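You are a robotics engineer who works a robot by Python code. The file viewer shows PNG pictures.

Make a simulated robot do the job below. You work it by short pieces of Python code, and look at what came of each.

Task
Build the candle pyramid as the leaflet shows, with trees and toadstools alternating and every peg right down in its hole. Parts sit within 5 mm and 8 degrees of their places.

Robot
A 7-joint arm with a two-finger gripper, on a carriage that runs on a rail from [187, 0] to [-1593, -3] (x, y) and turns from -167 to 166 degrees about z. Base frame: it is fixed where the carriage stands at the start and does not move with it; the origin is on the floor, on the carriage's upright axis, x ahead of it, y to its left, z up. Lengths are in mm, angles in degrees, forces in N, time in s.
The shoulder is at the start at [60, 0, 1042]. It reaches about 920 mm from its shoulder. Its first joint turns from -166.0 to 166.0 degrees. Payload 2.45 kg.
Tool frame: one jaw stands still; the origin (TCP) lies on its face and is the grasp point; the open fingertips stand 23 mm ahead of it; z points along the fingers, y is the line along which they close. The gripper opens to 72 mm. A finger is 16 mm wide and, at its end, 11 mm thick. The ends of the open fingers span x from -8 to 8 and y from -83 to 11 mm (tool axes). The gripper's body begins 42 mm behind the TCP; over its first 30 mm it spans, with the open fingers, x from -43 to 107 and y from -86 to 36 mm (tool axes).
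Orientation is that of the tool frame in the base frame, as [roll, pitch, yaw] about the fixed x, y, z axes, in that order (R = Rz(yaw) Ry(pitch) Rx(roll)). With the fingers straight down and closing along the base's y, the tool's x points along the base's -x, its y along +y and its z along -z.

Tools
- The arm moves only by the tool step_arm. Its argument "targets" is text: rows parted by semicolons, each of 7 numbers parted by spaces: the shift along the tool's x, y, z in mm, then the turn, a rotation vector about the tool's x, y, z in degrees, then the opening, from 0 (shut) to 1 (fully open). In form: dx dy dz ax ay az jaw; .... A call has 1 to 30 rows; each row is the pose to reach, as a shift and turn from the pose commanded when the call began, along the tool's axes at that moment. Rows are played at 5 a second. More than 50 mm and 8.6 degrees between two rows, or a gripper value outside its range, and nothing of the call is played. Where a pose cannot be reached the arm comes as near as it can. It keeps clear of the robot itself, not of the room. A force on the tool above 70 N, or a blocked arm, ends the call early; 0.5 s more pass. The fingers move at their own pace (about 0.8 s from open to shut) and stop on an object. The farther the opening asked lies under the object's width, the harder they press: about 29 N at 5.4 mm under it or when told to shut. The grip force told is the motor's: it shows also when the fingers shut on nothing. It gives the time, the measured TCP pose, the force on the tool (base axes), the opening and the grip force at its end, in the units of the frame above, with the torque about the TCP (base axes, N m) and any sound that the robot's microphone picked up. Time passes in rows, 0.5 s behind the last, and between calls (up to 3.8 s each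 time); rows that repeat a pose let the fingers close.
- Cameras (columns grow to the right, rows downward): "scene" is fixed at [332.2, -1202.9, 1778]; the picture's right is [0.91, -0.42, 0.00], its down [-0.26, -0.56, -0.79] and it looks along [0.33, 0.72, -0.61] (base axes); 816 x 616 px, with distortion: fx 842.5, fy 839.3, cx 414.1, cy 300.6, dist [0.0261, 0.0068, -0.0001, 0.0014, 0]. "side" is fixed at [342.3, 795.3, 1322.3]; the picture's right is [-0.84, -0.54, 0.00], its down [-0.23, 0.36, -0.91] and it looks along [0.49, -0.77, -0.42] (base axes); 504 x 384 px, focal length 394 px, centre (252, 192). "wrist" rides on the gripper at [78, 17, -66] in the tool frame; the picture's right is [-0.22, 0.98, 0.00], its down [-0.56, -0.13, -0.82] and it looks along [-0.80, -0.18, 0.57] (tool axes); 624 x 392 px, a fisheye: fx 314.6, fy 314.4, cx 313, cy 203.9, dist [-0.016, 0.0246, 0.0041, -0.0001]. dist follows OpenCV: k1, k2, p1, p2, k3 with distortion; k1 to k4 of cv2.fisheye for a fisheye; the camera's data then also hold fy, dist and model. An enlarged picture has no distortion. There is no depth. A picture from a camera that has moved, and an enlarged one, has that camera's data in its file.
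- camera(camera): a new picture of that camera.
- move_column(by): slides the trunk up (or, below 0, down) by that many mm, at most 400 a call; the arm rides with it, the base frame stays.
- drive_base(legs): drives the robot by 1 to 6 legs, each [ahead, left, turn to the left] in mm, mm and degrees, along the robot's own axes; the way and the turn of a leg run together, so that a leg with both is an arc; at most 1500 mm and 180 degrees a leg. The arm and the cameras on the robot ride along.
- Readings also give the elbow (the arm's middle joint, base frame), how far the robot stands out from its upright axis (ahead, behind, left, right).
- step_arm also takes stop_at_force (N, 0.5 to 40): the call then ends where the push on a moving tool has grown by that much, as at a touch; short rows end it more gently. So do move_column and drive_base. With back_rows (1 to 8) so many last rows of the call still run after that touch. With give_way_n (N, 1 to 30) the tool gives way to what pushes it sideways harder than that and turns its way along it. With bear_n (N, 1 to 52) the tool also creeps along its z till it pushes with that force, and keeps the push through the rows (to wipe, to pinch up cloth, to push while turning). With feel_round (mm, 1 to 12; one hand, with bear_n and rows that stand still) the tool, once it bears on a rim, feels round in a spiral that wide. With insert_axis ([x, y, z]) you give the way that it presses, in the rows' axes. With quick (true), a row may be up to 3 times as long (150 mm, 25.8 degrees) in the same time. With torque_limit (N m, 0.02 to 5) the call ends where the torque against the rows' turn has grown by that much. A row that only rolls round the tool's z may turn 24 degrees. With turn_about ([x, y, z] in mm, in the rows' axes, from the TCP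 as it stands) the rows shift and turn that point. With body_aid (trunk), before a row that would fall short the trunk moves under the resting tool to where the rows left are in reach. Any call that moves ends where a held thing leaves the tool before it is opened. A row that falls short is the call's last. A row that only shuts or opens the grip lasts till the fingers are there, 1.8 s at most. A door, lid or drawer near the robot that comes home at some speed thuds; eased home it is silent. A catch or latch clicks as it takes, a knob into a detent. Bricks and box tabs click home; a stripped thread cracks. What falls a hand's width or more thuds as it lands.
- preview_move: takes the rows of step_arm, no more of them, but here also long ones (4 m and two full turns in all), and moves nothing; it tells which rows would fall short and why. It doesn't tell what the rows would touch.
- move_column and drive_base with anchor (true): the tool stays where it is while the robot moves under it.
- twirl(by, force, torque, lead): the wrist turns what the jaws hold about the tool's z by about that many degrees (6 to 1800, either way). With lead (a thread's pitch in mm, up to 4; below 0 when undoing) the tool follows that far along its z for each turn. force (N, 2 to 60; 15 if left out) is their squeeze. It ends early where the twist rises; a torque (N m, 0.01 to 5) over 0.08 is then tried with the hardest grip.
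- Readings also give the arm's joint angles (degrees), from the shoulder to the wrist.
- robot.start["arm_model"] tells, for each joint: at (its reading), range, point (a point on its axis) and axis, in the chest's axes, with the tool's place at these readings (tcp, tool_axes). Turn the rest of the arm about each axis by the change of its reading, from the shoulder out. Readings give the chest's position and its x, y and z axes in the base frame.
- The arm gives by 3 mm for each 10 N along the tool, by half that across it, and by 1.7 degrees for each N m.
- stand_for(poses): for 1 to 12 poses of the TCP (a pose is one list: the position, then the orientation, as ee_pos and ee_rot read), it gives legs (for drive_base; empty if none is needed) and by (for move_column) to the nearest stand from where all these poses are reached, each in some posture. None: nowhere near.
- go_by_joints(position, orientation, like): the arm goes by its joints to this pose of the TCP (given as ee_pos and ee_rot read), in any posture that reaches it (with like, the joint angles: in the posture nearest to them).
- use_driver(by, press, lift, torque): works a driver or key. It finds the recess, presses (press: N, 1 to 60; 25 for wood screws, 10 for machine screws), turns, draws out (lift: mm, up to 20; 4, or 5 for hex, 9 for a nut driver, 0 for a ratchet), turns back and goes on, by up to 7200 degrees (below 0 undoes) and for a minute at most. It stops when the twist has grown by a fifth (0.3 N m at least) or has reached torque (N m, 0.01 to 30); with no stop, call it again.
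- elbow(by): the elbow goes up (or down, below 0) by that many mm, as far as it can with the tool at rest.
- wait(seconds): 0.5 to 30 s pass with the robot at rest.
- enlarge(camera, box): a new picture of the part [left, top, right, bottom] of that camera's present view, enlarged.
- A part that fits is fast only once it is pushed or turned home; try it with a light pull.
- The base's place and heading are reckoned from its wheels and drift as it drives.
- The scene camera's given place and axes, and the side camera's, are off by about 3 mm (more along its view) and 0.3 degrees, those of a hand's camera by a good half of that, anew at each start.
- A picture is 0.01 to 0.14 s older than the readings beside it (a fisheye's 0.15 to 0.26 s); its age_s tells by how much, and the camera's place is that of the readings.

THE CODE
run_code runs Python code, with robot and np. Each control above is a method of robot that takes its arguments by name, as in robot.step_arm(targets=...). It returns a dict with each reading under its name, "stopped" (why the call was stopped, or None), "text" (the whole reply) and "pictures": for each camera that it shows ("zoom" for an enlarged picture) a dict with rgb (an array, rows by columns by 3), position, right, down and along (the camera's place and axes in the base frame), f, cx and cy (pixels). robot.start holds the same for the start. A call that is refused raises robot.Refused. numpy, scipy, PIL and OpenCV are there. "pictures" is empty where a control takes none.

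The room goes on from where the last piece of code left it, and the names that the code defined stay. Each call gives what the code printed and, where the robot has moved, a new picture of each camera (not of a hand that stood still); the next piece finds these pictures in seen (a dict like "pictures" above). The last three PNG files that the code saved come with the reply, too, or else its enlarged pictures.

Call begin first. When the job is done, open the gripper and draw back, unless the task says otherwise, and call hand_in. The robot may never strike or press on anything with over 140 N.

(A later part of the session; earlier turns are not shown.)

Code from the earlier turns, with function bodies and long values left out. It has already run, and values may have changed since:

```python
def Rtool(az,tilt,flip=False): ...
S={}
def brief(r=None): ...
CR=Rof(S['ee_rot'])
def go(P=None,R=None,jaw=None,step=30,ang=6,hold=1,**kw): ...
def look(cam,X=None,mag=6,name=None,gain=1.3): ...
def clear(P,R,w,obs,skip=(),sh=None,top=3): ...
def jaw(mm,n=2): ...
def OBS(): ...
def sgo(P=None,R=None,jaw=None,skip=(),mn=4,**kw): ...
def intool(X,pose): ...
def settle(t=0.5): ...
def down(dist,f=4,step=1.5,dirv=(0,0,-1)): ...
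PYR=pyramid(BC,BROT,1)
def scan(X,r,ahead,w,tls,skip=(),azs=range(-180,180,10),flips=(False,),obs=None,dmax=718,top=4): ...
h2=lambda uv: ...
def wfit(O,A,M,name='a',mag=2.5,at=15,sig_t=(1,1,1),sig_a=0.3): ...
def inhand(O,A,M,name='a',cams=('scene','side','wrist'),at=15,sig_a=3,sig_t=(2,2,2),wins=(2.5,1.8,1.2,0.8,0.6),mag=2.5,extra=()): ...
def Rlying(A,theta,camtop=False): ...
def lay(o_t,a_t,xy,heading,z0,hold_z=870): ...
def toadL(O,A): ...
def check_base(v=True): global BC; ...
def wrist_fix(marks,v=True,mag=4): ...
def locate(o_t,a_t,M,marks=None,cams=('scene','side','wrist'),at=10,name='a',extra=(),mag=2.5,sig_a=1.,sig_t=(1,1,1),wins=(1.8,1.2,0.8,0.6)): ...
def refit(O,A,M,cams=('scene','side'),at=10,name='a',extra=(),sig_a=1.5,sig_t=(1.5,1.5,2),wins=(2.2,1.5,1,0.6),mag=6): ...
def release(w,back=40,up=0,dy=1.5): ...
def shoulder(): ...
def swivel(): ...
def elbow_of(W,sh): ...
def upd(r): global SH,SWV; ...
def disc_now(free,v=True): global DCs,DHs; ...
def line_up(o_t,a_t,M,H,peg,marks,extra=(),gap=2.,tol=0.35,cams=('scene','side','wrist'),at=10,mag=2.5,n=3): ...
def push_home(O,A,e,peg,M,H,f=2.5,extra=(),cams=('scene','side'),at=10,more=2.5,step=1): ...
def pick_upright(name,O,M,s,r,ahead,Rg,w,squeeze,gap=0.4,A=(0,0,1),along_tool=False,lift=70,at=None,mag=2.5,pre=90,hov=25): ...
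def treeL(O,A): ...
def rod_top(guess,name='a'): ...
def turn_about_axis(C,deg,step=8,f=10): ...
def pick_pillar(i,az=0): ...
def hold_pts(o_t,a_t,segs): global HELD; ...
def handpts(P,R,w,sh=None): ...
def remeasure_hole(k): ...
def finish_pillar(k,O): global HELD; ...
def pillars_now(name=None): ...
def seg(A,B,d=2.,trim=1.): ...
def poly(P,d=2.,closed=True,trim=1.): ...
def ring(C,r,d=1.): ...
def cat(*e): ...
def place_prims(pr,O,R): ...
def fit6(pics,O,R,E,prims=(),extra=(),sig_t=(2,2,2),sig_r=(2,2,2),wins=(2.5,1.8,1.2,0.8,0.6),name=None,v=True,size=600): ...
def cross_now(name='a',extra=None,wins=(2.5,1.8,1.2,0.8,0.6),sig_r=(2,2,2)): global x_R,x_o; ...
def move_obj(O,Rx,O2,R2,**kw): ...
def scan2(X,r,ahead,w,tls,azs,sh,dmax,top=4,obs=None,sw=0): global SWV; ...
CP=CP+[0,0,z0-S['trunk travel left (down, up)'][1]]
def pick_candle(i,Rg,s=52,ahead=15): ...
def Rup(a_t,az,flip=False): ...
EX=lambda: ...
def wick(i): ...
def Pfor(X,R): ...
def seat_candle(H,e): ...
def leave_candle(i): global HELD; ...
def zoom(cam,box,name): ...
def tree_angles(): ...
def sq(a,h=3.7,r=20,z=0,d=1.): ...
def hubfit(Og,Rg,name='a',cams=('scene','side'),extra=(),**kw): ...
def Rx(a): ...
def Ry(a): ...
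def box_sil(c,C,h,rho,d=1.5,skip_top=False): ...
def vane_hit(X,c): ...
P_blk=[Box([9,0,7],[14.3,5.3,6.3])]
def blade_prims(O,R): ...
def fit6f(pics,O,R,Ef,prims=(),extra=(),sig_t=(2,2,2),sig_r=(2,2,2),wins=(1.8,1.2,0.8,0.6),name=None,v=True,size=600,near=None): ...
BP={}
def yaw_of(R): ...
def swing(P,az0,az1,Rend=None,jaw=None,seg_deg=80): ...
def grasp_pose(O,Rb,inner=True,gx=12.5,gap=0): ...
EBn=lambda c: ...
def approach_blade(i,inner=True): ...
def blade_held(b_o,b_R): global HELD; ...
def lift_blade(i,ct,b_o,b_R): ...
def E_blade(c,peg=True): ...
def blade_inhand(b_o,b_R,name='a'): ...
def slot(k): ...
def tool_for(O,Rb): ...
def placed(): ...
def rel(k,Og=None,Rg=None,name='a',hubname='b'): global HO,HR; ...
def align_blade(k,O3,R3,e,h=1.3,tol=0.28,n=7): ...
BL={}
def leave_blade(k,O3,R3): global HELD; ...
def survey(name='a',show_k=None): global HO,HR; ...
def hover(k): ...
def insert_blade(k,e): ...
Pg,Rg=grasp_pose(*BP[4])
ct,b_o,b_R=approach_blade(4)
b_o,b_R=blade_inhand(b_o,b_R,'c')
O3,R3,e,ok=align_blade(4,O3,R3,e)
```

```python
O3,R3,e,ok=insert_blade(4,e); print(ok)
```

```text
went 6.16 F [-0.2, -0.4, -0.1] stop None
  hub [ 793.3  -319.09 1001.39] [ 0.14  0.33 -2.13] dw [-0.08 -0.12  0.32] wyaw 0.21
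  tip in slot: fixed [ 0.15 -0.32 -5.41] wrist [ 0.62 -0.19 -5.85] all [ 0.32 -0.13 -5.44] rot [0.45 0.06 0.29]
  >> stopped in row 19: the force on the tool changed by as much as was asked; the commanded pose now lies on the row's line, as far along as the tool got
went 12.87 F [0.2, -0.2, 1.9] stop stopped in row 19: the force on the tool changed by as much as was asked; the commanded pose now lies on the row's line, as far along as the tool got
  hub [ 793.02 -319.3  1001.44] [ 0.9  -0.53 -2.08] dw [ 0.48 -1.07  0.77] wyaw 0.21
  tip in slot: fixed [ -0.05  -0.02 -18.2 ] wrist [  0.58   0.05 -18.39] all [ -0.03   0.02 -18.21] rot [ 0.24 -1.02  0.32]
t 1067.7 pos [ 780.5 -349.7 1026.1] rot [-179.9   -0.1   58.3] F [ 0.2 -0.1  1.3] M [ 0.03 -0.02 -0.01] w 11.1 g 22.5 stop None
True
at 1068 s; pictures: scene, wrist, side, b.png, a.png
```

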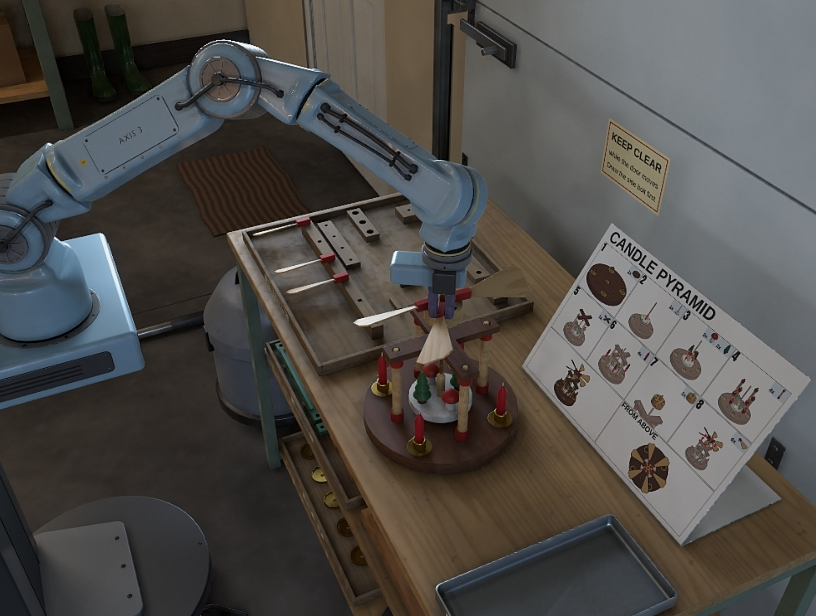

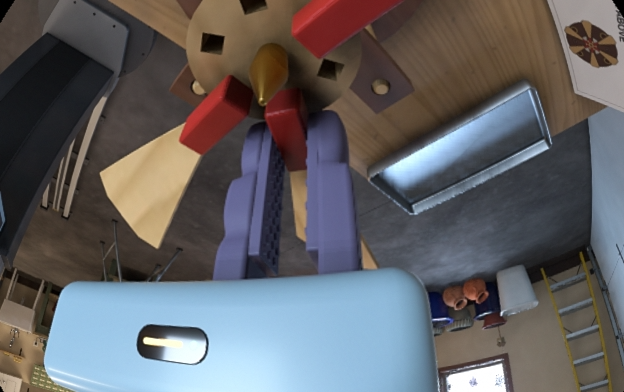

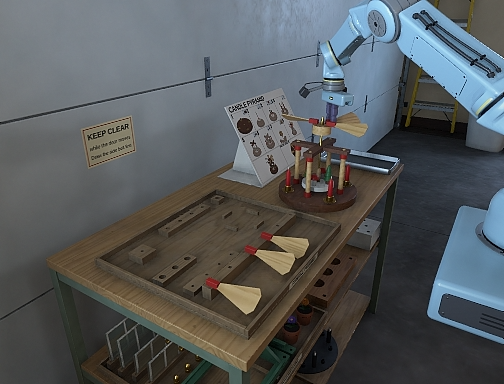

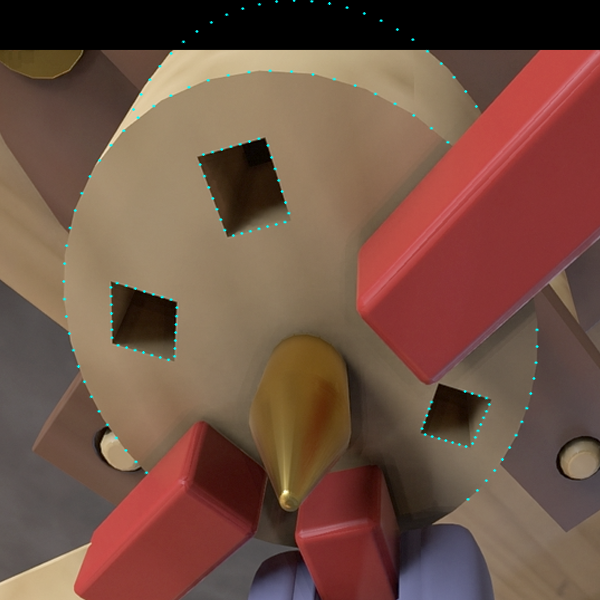

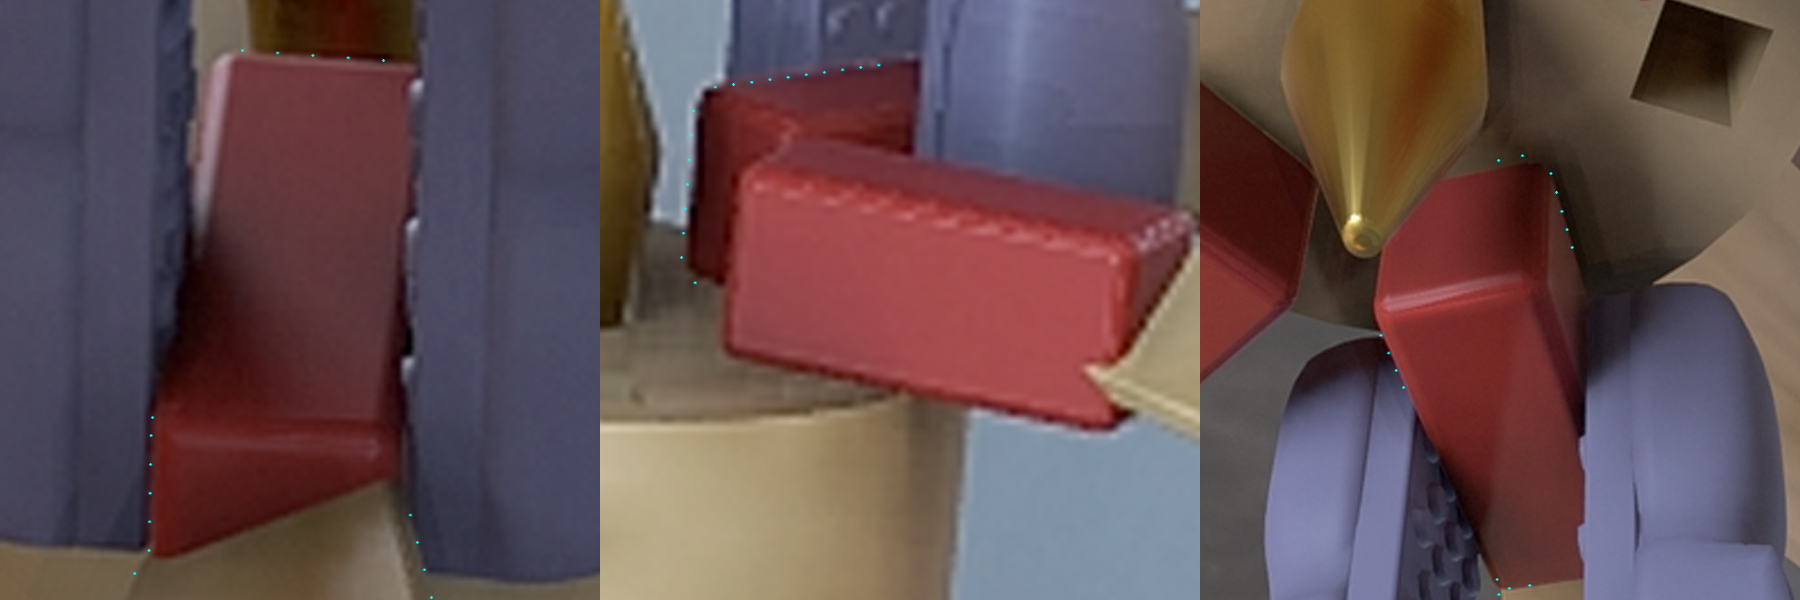

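```python
HELD=None; print(clear(CP,CR,17.5,OBS()))
leave_blade(4,O3,R3)
sgo(CP+[0,0,20]); swing([775,-100,1110],-120,-20,jaw=20/72); settle()
survey('c',show_k=4)
Pg,Rg=grasp_pose(*BP[0])
swing(Pg+[0,0,110],-20,140)
ct,b_o,b_R=approach_blade(0)
```

```text
(649, [(0.7, 'mov', 'blade3'), (1.3, 'mov', 'hub'), (1.4, 'fix', 'hub')])
[6.1, 31.6, -7.0, 90.5, -14.5, 68.1, -12.9] [484.2, -30.5, 1431.4]
hub [ 792.79 -319.46 1001.43] [ 1.44 -0.64 -2.5 ]
  blade 0 in slot [0.13 0.13 0.23] [ 0.35  1.5  -0.02]
  blade 3 in slot [0.23 0.09 0.06] [ 1.29  1.35 -0.13]
  blade 4 in slot [-0.06 -0.22  0.04] [0.63 1.64 0.16]
[-11.0, 54.3, 28.4, 87.0, -45.9, 54.5, -103.4] [582.9, 82.5, 1314.3]
fit6 O [773.82 282.02 797.68] rpy [  -0.22    1.78 -179.92] d [-0.08  0.72 -0.92] sd [0.35 0.18 0.58 0.28 0.26 0.1 ] n [96] med 0.05
  in tool [-0.41 -9.08 45.57]
Traceback (most recent call last):
  File "code143", line 7, in <module>
    ct,b_o,b_R=approach_blade(0)
               ~~~~~~~~~~~~~~^^^
  File "code129", line 7, in approach_blade
    sgo(CP+CR@(ct-[0,-9,23]),step=5,skip=(name,),mn=1.2); settle()
    ~~~^^^^^^^^^^^^^^^^^^^^^^^^^^^^^^^^^^^^^^^^^^^^^^^^^
  File "code31", line 28, in sgo
    if worst[0]<mn or dm>730: raise Exception('path not clear %s %s'%(dm,worst))
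                              ^^^^^^^^^^^^^^^^^^^^^^^^^^^^^^^^^^^^^^^^^^^^^^^^^^
Exception: path not clear 588 (1.0, 'fix', 'racks', np.float64(1.0))
at 1090 s; pictures: scene, wrist, side, c.png, b.png
```

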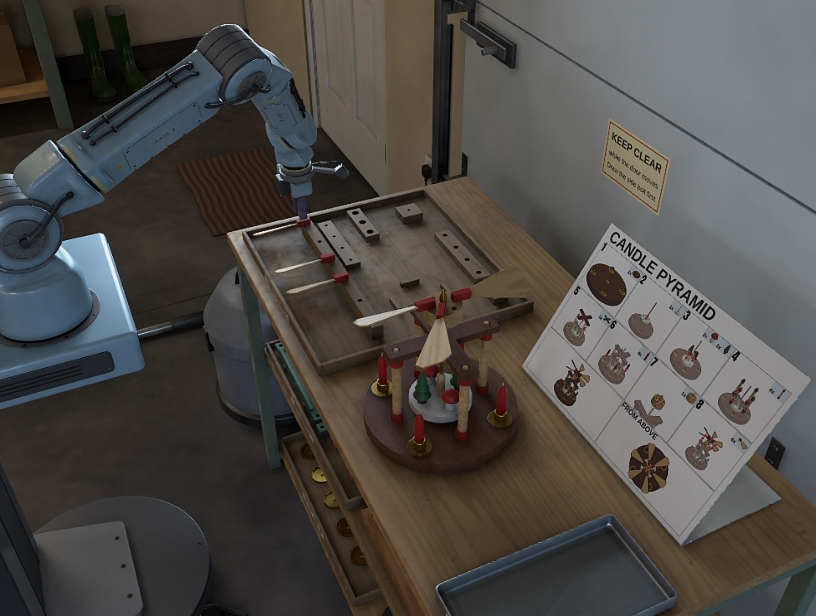

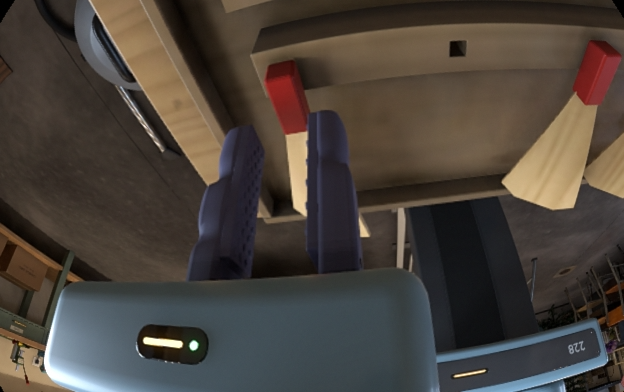

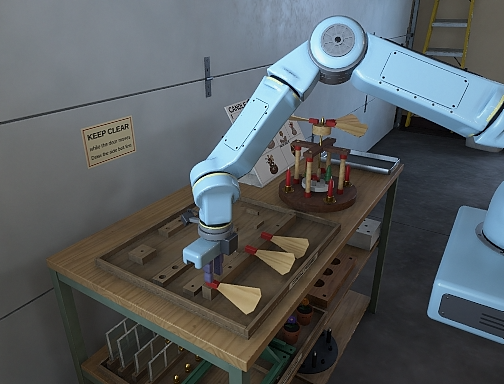

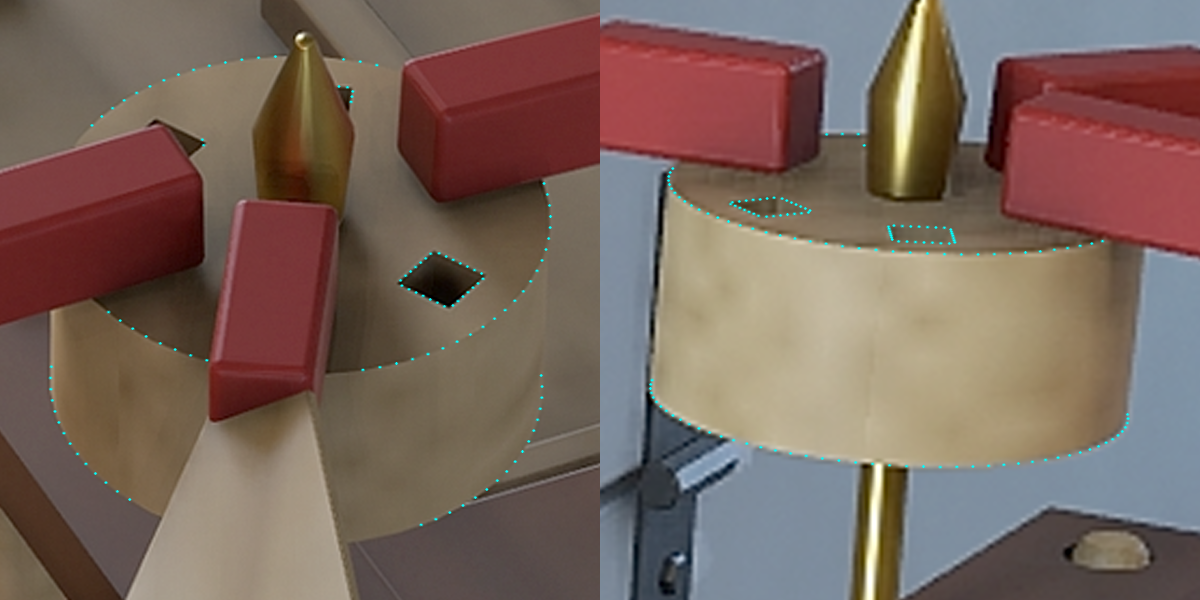

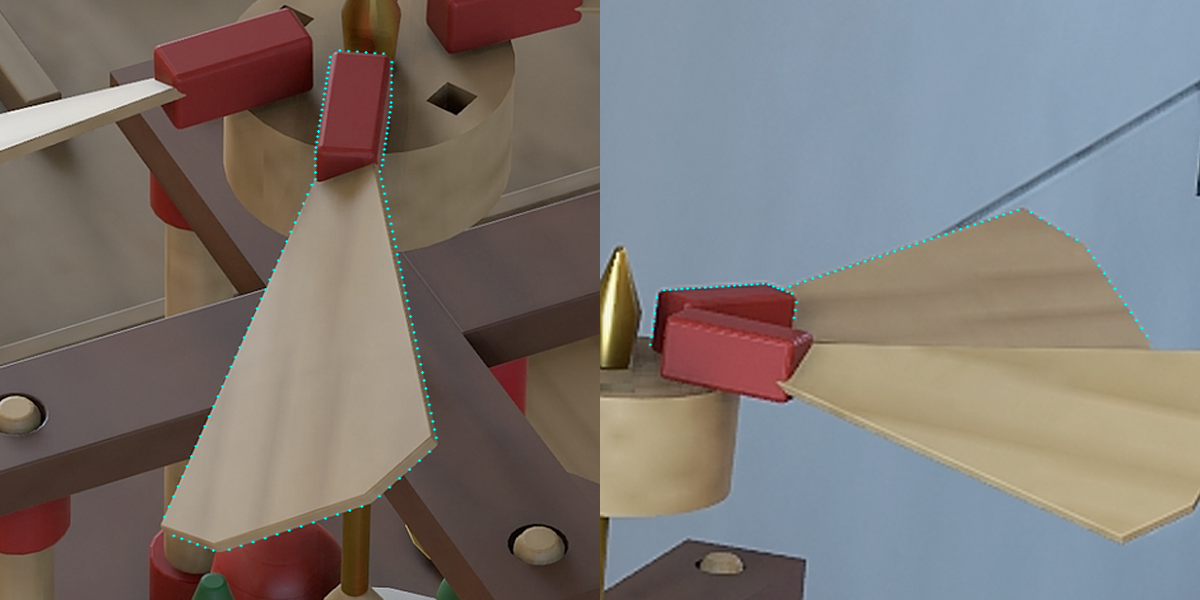

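```python
def final_approach(i,ct):
    name='B%d'%i; O,Rb=BP[i]
    d=CR@(ct-[0,-9,23.6]); Pn=CP+d; Pn[2]=max(Pn[2],823.0)
    sgo(Pn,step=5,skip=(name,),mn=1.2); settle()
    pw=look('wrist',O+Rb@[20,0,7],2.5); O1,R1=fit6f([pw],O,Rb,EBn,P_blk,sig_t=(1,1,1),sig_r=(0.5,0.5,1),name='a'); ct=intool(O1+R1@[12.5,0,2.5],pw['pose']); print('  in tool',ct,S['joint angles'],S['elbow'])
    return ct,intool(O1,pw['pose']),pw['pose'][1].T@R1
def approach_blade(i,inner=True):
    name='B%d'%i; O,Rb=BP[i]; Pg,Rg=grasp_pose(O,Rb,inner); y=Rg[:,1]
    sgo(Pg+3*y+[0,0,55],Rg,jaw=20/72); sgo(Pg+3*y+[0,0,20],step=12); settle()
    pw=look('wrist',O+Rb@[20,0,7],2.5); O1,R1=fit6f([pw],O,Rb,EBn,P_blk,sig_t=(1,1,1),sig_r=(0.5,0.5,1)); ct=intool(O1+R1@[13,0,2.5],pw['pose']); print('  in tool',ct)
    if np.linalg.norm(ct-[0,-9,43])>3.5: raise Exception('unexpected')
    return final_approach(i,ct)
def leave_blade(k,O3,R3):
    global HELD
    HELD=None; jaw(16,3); go(CP+1.8*CR[:,1],step=1.5); go(CP-20*CR[:,2],step=4); go(CP+[0,0,50],step=20)
    BL[k]=(O3,R3); PYR['blade%d'%k]=blade_prims(O3,R3); settle()
ct,b_o,b_R=final_approach(0,np.array([-0.9,-9.08,45.57]))
assert abs(ct[1]+9)<2 and abs(ct[0])<1.8 and 22.3<ct[2]<25.5
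b_o=lift_blade(0,ct,b_o,b_R); b_o,b_R=blade_inhand(b_o,b_R,'c')
sgo([770,220,1000]); swing([790,-120,1120],180,70)
O3,R3,e,pw=hover(1)
O3,R3,e,ok=align_blade(1,O3,R3,e,tol=0.38); print(ok); brief()
```

```text
fit6 O [773.19 281.88 797.55] rpy [  -0.22    1.79 -179.9 ] d [-0.71  0.58 -1.05] sd [0.42 0.22 0.56 0.32 0.24 0.12] n [87] med 0.03
  in tool [ 0.75 -9.31 24.55] [-10.3, 66.2, 29.3, 86.6, -58.2, 44.7, -129.8] [619.9, 87.0, 1241.0]
t 1094.2 pos [759.6 276.3 826. ] rot [-179.7   -1.5    0.1] F [-1.2  0.6 -0.7] M [0.01 0.   0.03] w 11.2 g 18.3 stop None
went 25.01 F [0.3, 0.2, 0.4] stop None
fit6 O [773.66 279.97 892.24] rpy [ -0.14   1.42 179.85] d [ 0.    0.   -0.01] sd [0.05 0.06 0.08 0.15 0.07 0.07] n [193, 127, 142] med 0.06
  b_o [13.03 -6.01 26.98] rpy [-179.82    0.08 -179.72]
[22.3, 34.4, 15.6, 84.7, -30.2, 73.4, -95.3] [489.2, -87.7, 1419.4]
[33.6, 48.3, 11.3, 69.8, -28.5, 73.8, -100.8] [520.1, -176.5, 1348.7]
  hub [ 792.84 -319.53 1001.41] [ 1.5  -0.63 -2.49] dw [0.26 0.21 0.28] wyaw 0.21
  tip in slot: fixed [0.07 0.04 4.76] wrist [ 0.13 -0.03  4.36] all [0.02 0.03 4.73] rot [0.24 0.28 0.14]
  hub [ 792.85 -319.52 1001.4 ] [ 1.53 -0.63 -2.57] dw [-0.38  0.22 -0.13] wyaw 0.31
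  tip in slot: fixed [ 0.15 -0.23  1.47] wrist [ 0.3  -0.21  1.09] all [ 0.15 -0.17  1.47] rot [-0.12 -0.3   0.32]
True
t 1113.6 pos [ 805.5 -290.9 1049.6] rot [-179.6    2.  -122. ] F [ 0.   0.  -0.4] M [ 0.    0.   -0.01] w 11.2 g 18.6 stop None
at 1114 s; pictures: scene, wrist, side, c.png, b.png, a.png
```

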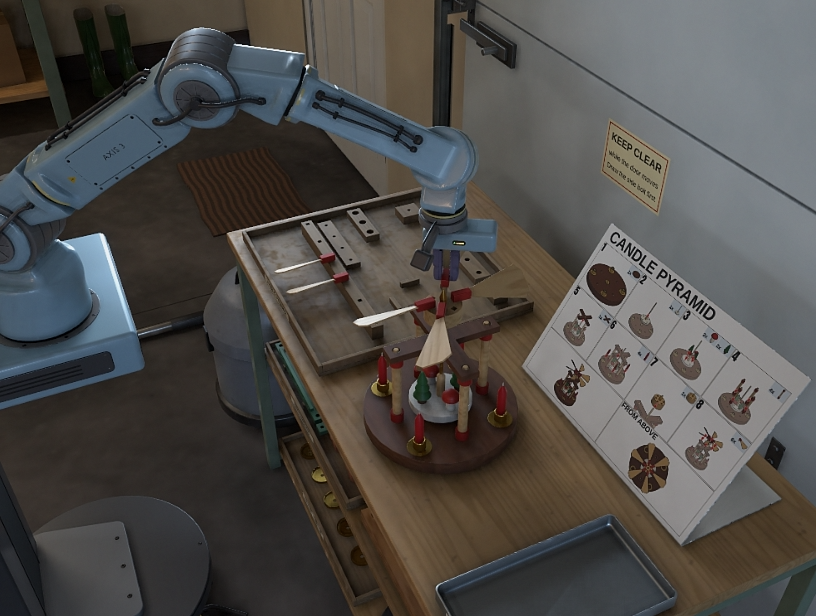

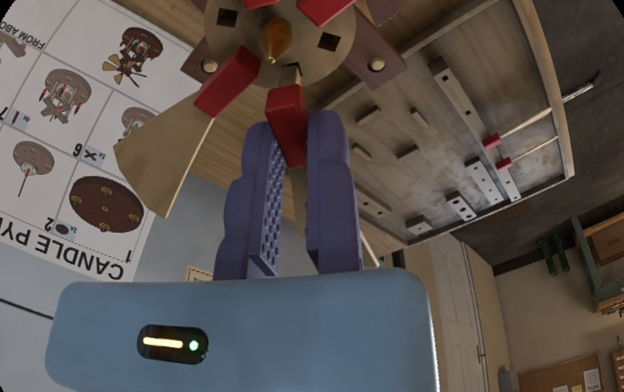

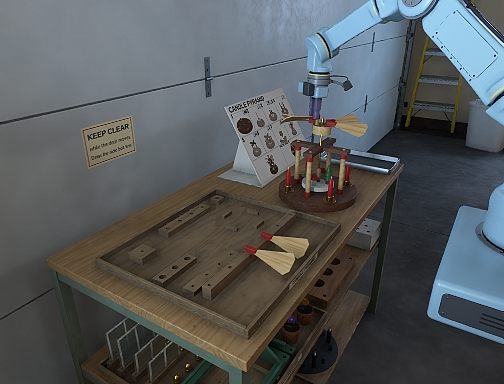

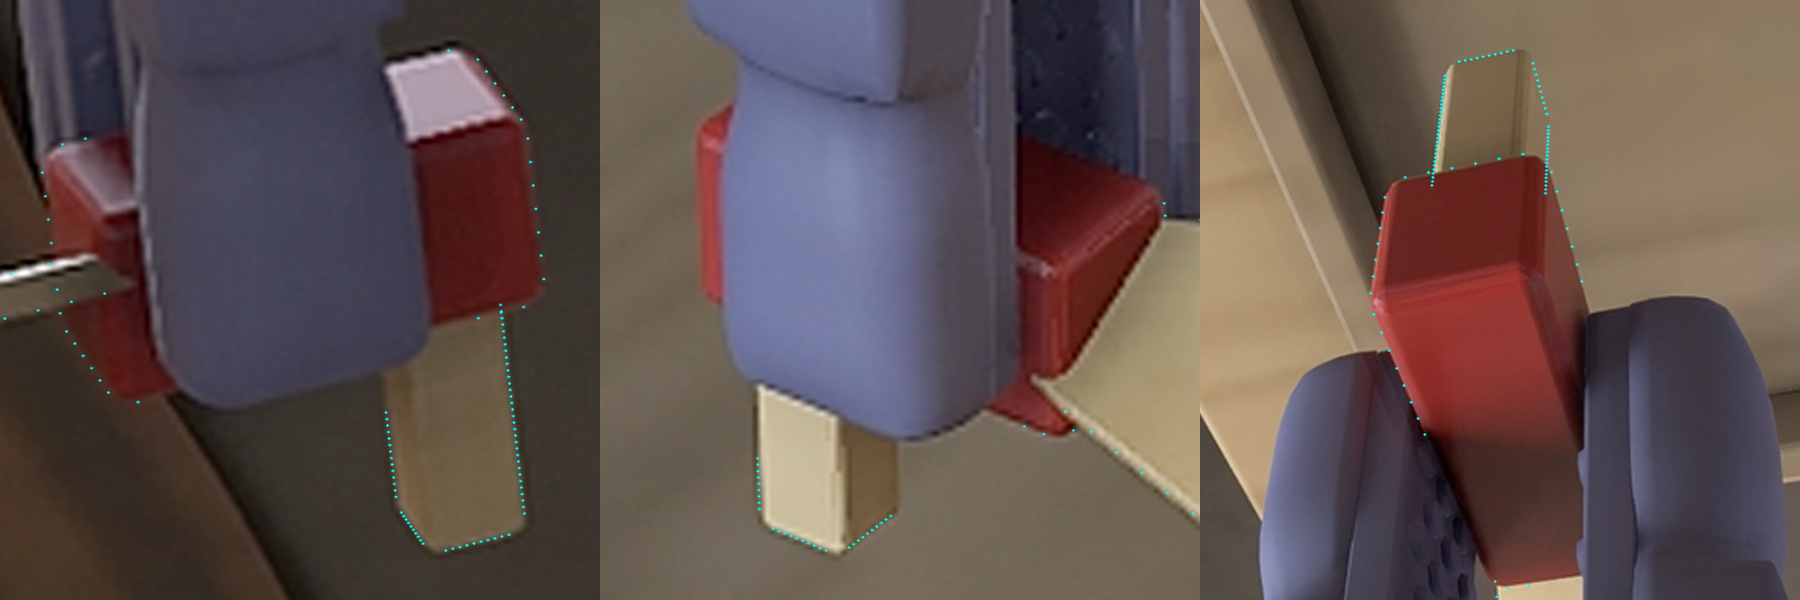

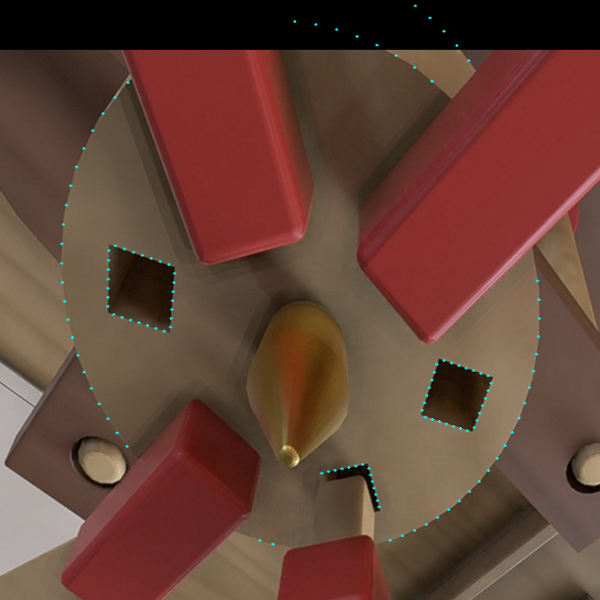

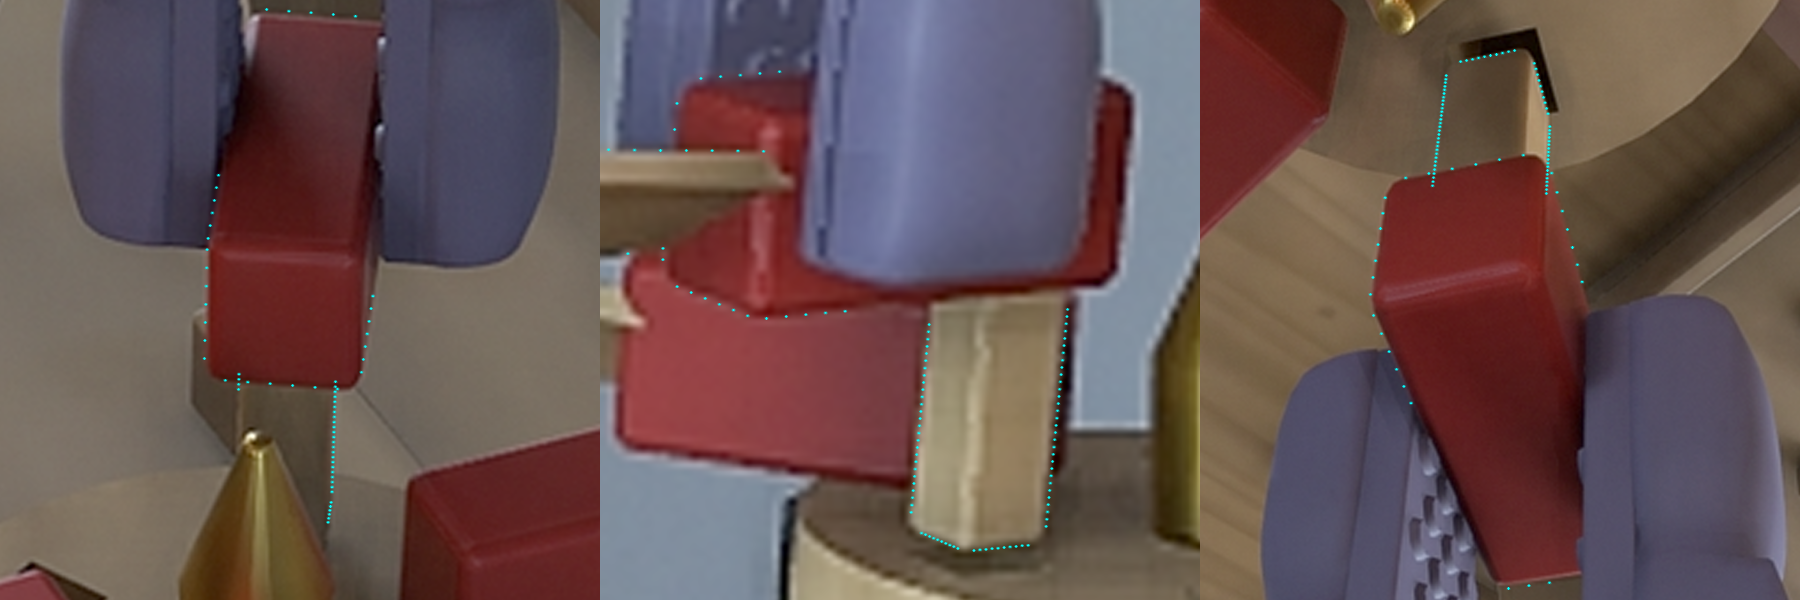

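```python
O3,R3,e,ok=insert_blade(1,e); print(ok); print(clear(CP,CR,16,OBS()))
```

```text
went 6.85 F [-0.7, 0.6, -1.1] stop None
  hub [ 792.94 -319.65 1001.4 ] [ 1.6  -0.6  -3.01] dw [-0.23 -0.41  0.24] wyaw 0.28
  tip in slot: fixed [-0.11 -0.11 -5.63] wrist [ 0.15 -0.02 -5.85] all [ 0.05 -0.02 -5.63] rot [-0.18 -0.41  0.93]
  >> stopped in row 19: the force on the tool changed by as much as was asked; the commanded pose now lies on the row's line, as far along as the tool got
went 12.68 F [1.3, -0.4, 1.0] stop stopped in row 19: the force on the tool changed by as much as was asked; the commanded pose now lies on the row's line, as far along as the tool got
  hub [ 792.89 -319.57 1001.34] [ 0.72 -0.12 -2.81] dw [-0.05  0.29  0.05] wyaw 0.17
  tip in slot: fixed [ -0.15  -0.21 -17.8 ] wrist [  0.35  -0.15 -18.15] all [ -0.08  -0.16 -17.84] rot [-0.14 -1.22  0.61]
t 1121.5 pos [ 804.8 -290.  1029.4] rot [-179.6    1.9 -122.2] F [-0.6  0.4  0.6] M [0.   0.02 0.03] w 11.2 g 19.1 stop None
True
(639, [(-12.3, 'held', 'hub'), (2.7, 'mov', 'blade0'), (3.1, 'held', 'blade0')])
at 1121 s; pictures: scene, wrist, side, b.png, a.png
```

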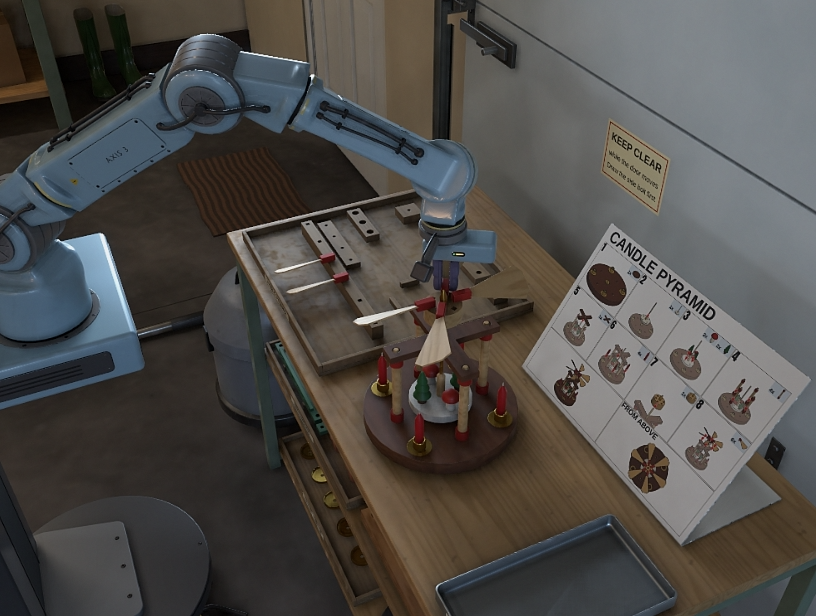

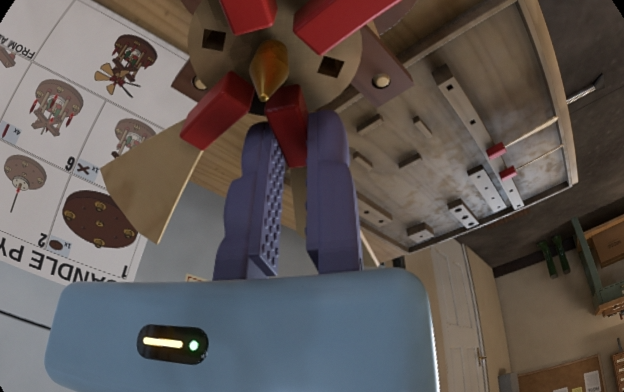

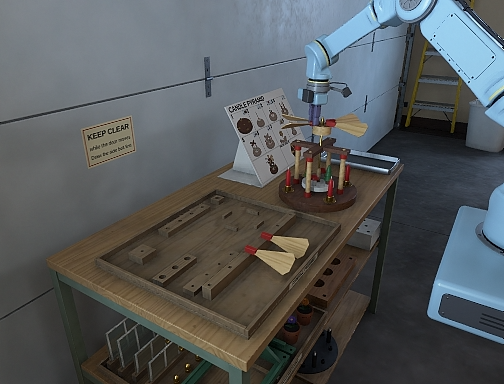

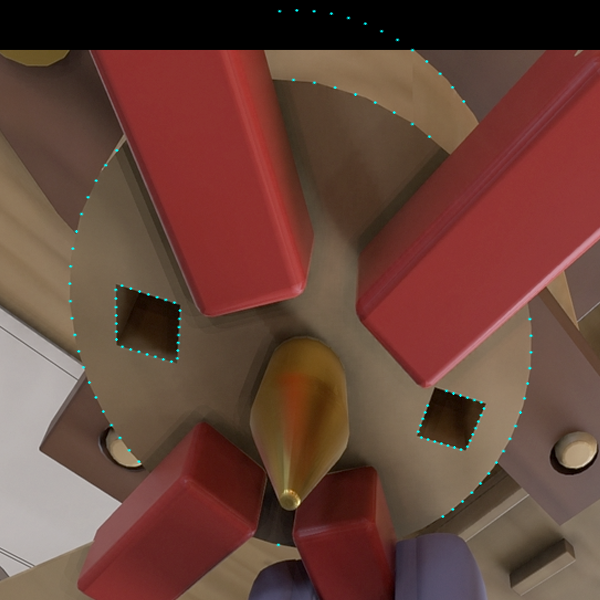

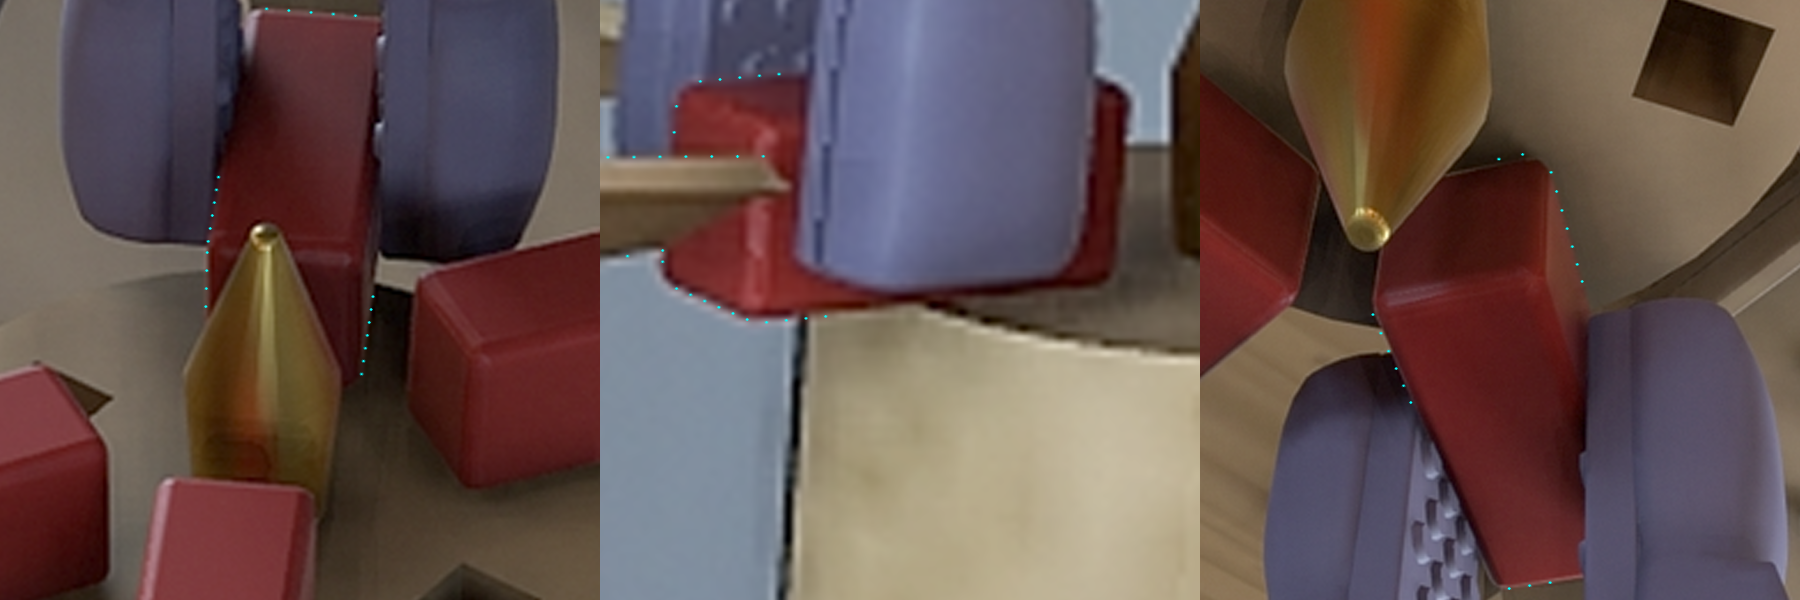

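```python
leave_blade(1,O3,R3)
sgo(CP+[0,0,20]); sgo([775,-100,1110],Rtool(90,0),jaw=20/72)
Pg,Rg=grasp_pose(*BP[2])
swing(Pg+[0,0,110],90,140); settle()
survey('c',show_k=1)
ct,b_o,b_R=approach_blade(2)
```

```text
[3.5, 48.8, 25.7, 99.8, -43.3, 45.2, -111.8] [569.0, -2.5, 1347.6]
hub [ 793.03 -319.38 1001.38] [ 0.35  0.13 -3.16]
  blade 0 in slot [-0.04 -0.04  0.15] [0.25 1.46 0.01]
  blade 3 in slot [0.39 0.11 0.11] [ 2.38  1.11 -0.4 ]
  blade 4 in slot [-0.05 -0.33  0.09] [0.49 1.52 0.04]
  blade 1 in slot [-0.08 -0.18  0.32] [ 0.46  1.76 -0.09]
fit6 O [773.36 133.91 798.37] rpy [  -0.3     1.66 -179.92] d [-0.54  0.61 -0.23] sd [0.37 0.18 0.57 0.29 0.26 0.1 ] n [95] med 0.05
  in tool [-1.82 -9.34 43.82]
fit6 O [773.25 134.45 798.08] rpy [  -0.32    1.7  -179.89] d [-0.65  1.15 -0.52] sd [0.41 0.21 0.54 0.31 0.25 0.12] n [87] med 0.05
  in tool [ 0.75 -9.18 23.2 ] [3.6, 61.4, 25.5, 99.1, -58.4, 34.9, -134.8] [616.5, -5.9, 1270.2]
at 1140 s; pictures: scene, wrist, side, c.png, b.png, a.png
```

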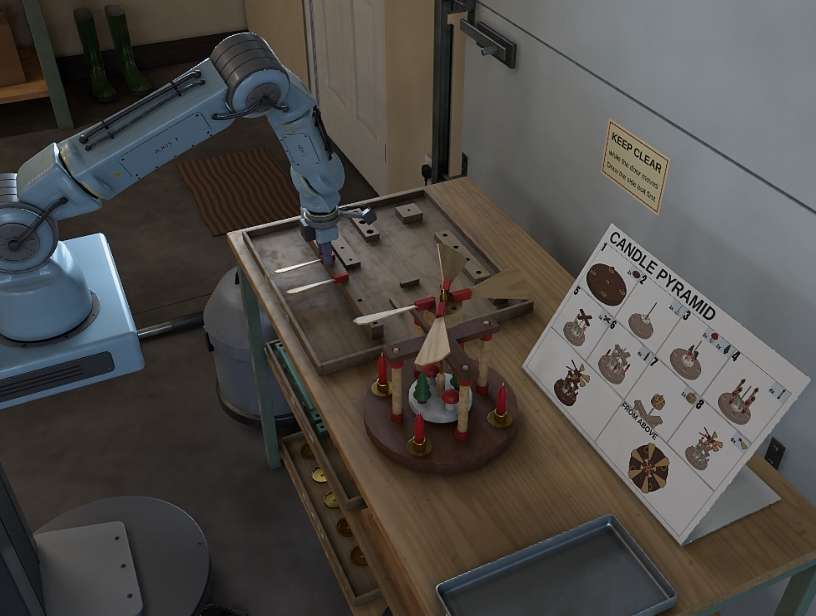

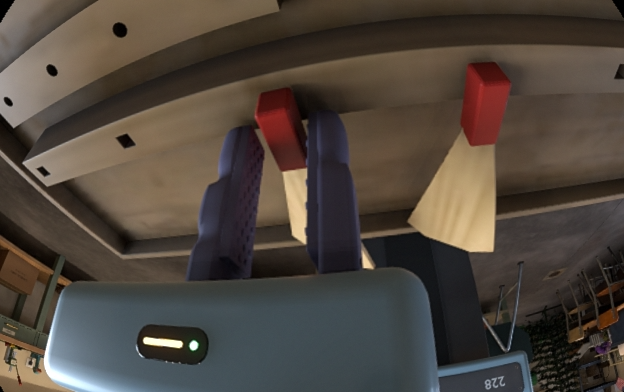

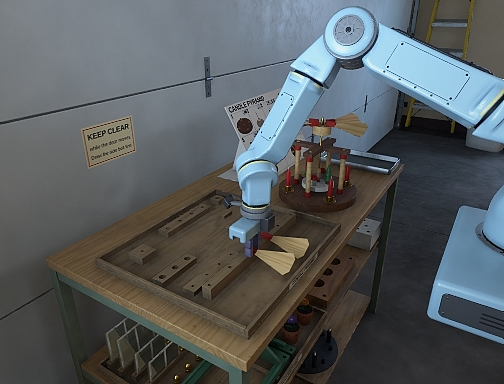

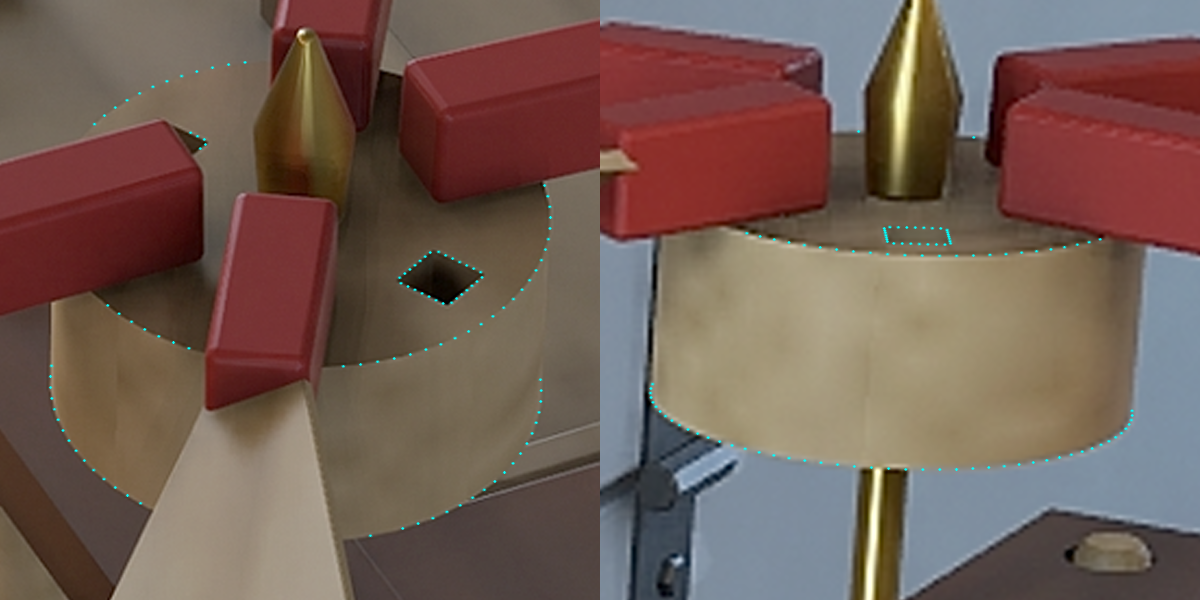

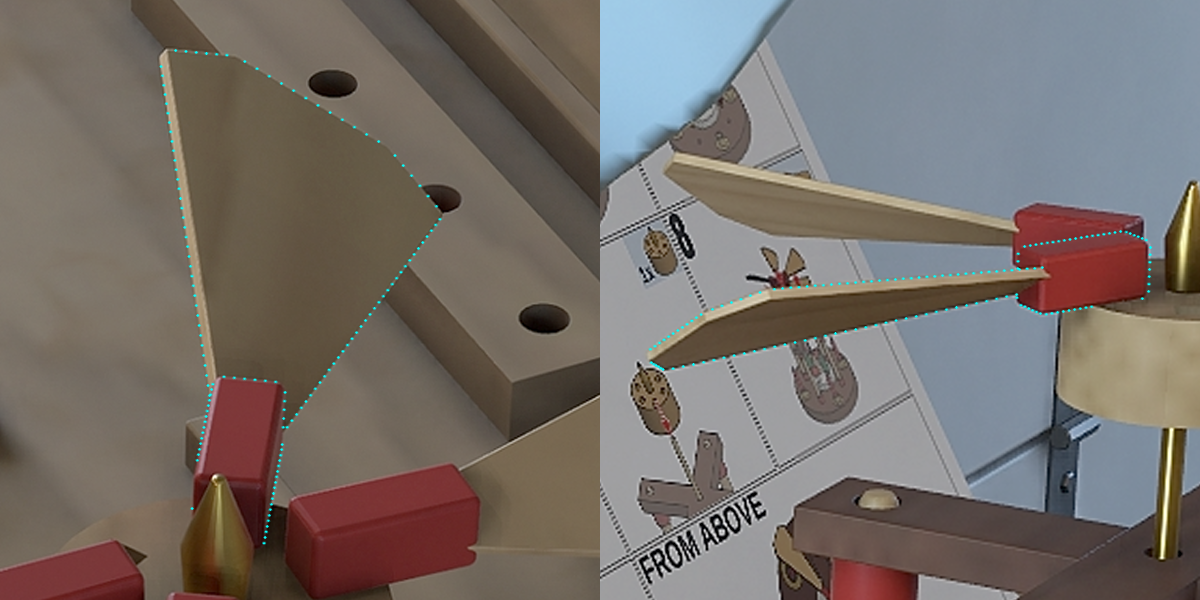

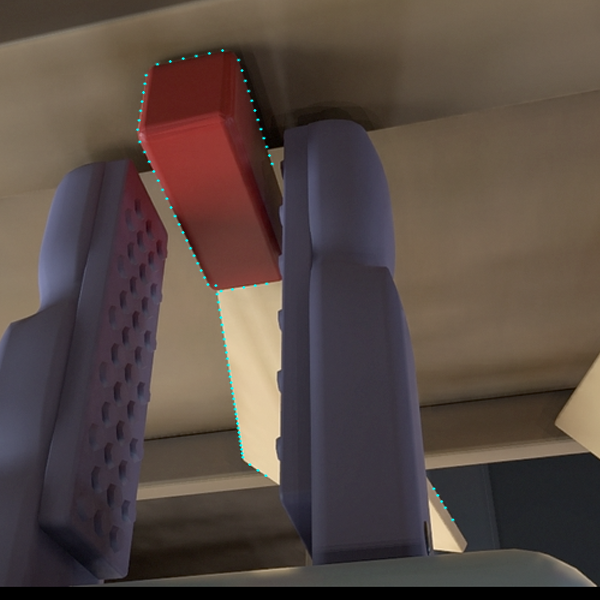

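```python
b_o=lift_blade(2,ct,b_o,b_R); b_o,b_R=blade_inhand(b_o,b_R,'c')
sgo([770,130,1000]); sgo([780,60,1100],Rtool(150,0)); sgo([785,-140,1120],Rtool(120,0)); print(S['joint angles'],S['elbow'])
O3,R3,e,pw=hover(2)
O3,R3,e,ok=align_blade(2,O3,R3,e,tol=0.38); print(ok); brief()
```

```text
t 1142.4 pos [759.7 126.9 824.6] rot [-179.9   -1.3   -0.2] F [-0.1  0.3  0.9] M [-0.02 -0.01 -0.02] w 11.0 g 24.2 stop None
went 24.25 F [-0.8, 0.1, 0.4] stop None
fit6 O [774.47 132.93 892.96] rpy [  0.23   0.96 179.75] d [ 0.01  0.08 -0.02] sd [0.05 0.06 0.09 0.15 0.07 0.08] n [184, 137, 137] med 0.07
  b_o [13.12 -6.02 25.86] rpy [-179.74    0.35 -179.94]
[30.9, 35.9, 26.1, 84.7, -37.5, 74.7, -142.5] [481.4, -123.1, 1414.7]
[41.9, 45.9, 22.7, 78.1, -37.8, 69.9, -152.4] [491.2, -201.4, 1361.8]
  hub [ 793.07 -319.29 1001.37] [ 0.44  0.12 -3.3 ] dw [-0.38 -0.05 -0.42] wyaw 0.12
  tip in slot: fixed [-0.58  0.27  4.12] wrist [-0.14  0.17  3.64] all [-0.51  0.3   4.17] rot [ 0.23 -0.02  0.33]
  hub [ 793.08 -319.28 1001.37] [ 0.47  0.1  -3.4 ] dw [-0.34 -0.19  0.1 ] wyaw 0.24
  tip in slot: fixed [-0.05 -0.27  1.1 ] wrist [ 0.47 -0.43  0.59] all [ 0.06 -0.29  1.16] rot [ 0.26 -0.04 -0.02]
True
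t 1160.2 pos [ 773.6 -292.3 1045.7] rot [-179.8    0.1  -63.3] F [0.3 0.4 0.6] M [ 0.02 -0.01  0.  ] w 11.0 g 24.2 stop None
at 1160 s; pictures: scene, wrist, side, c.png, b.png, a.png
```

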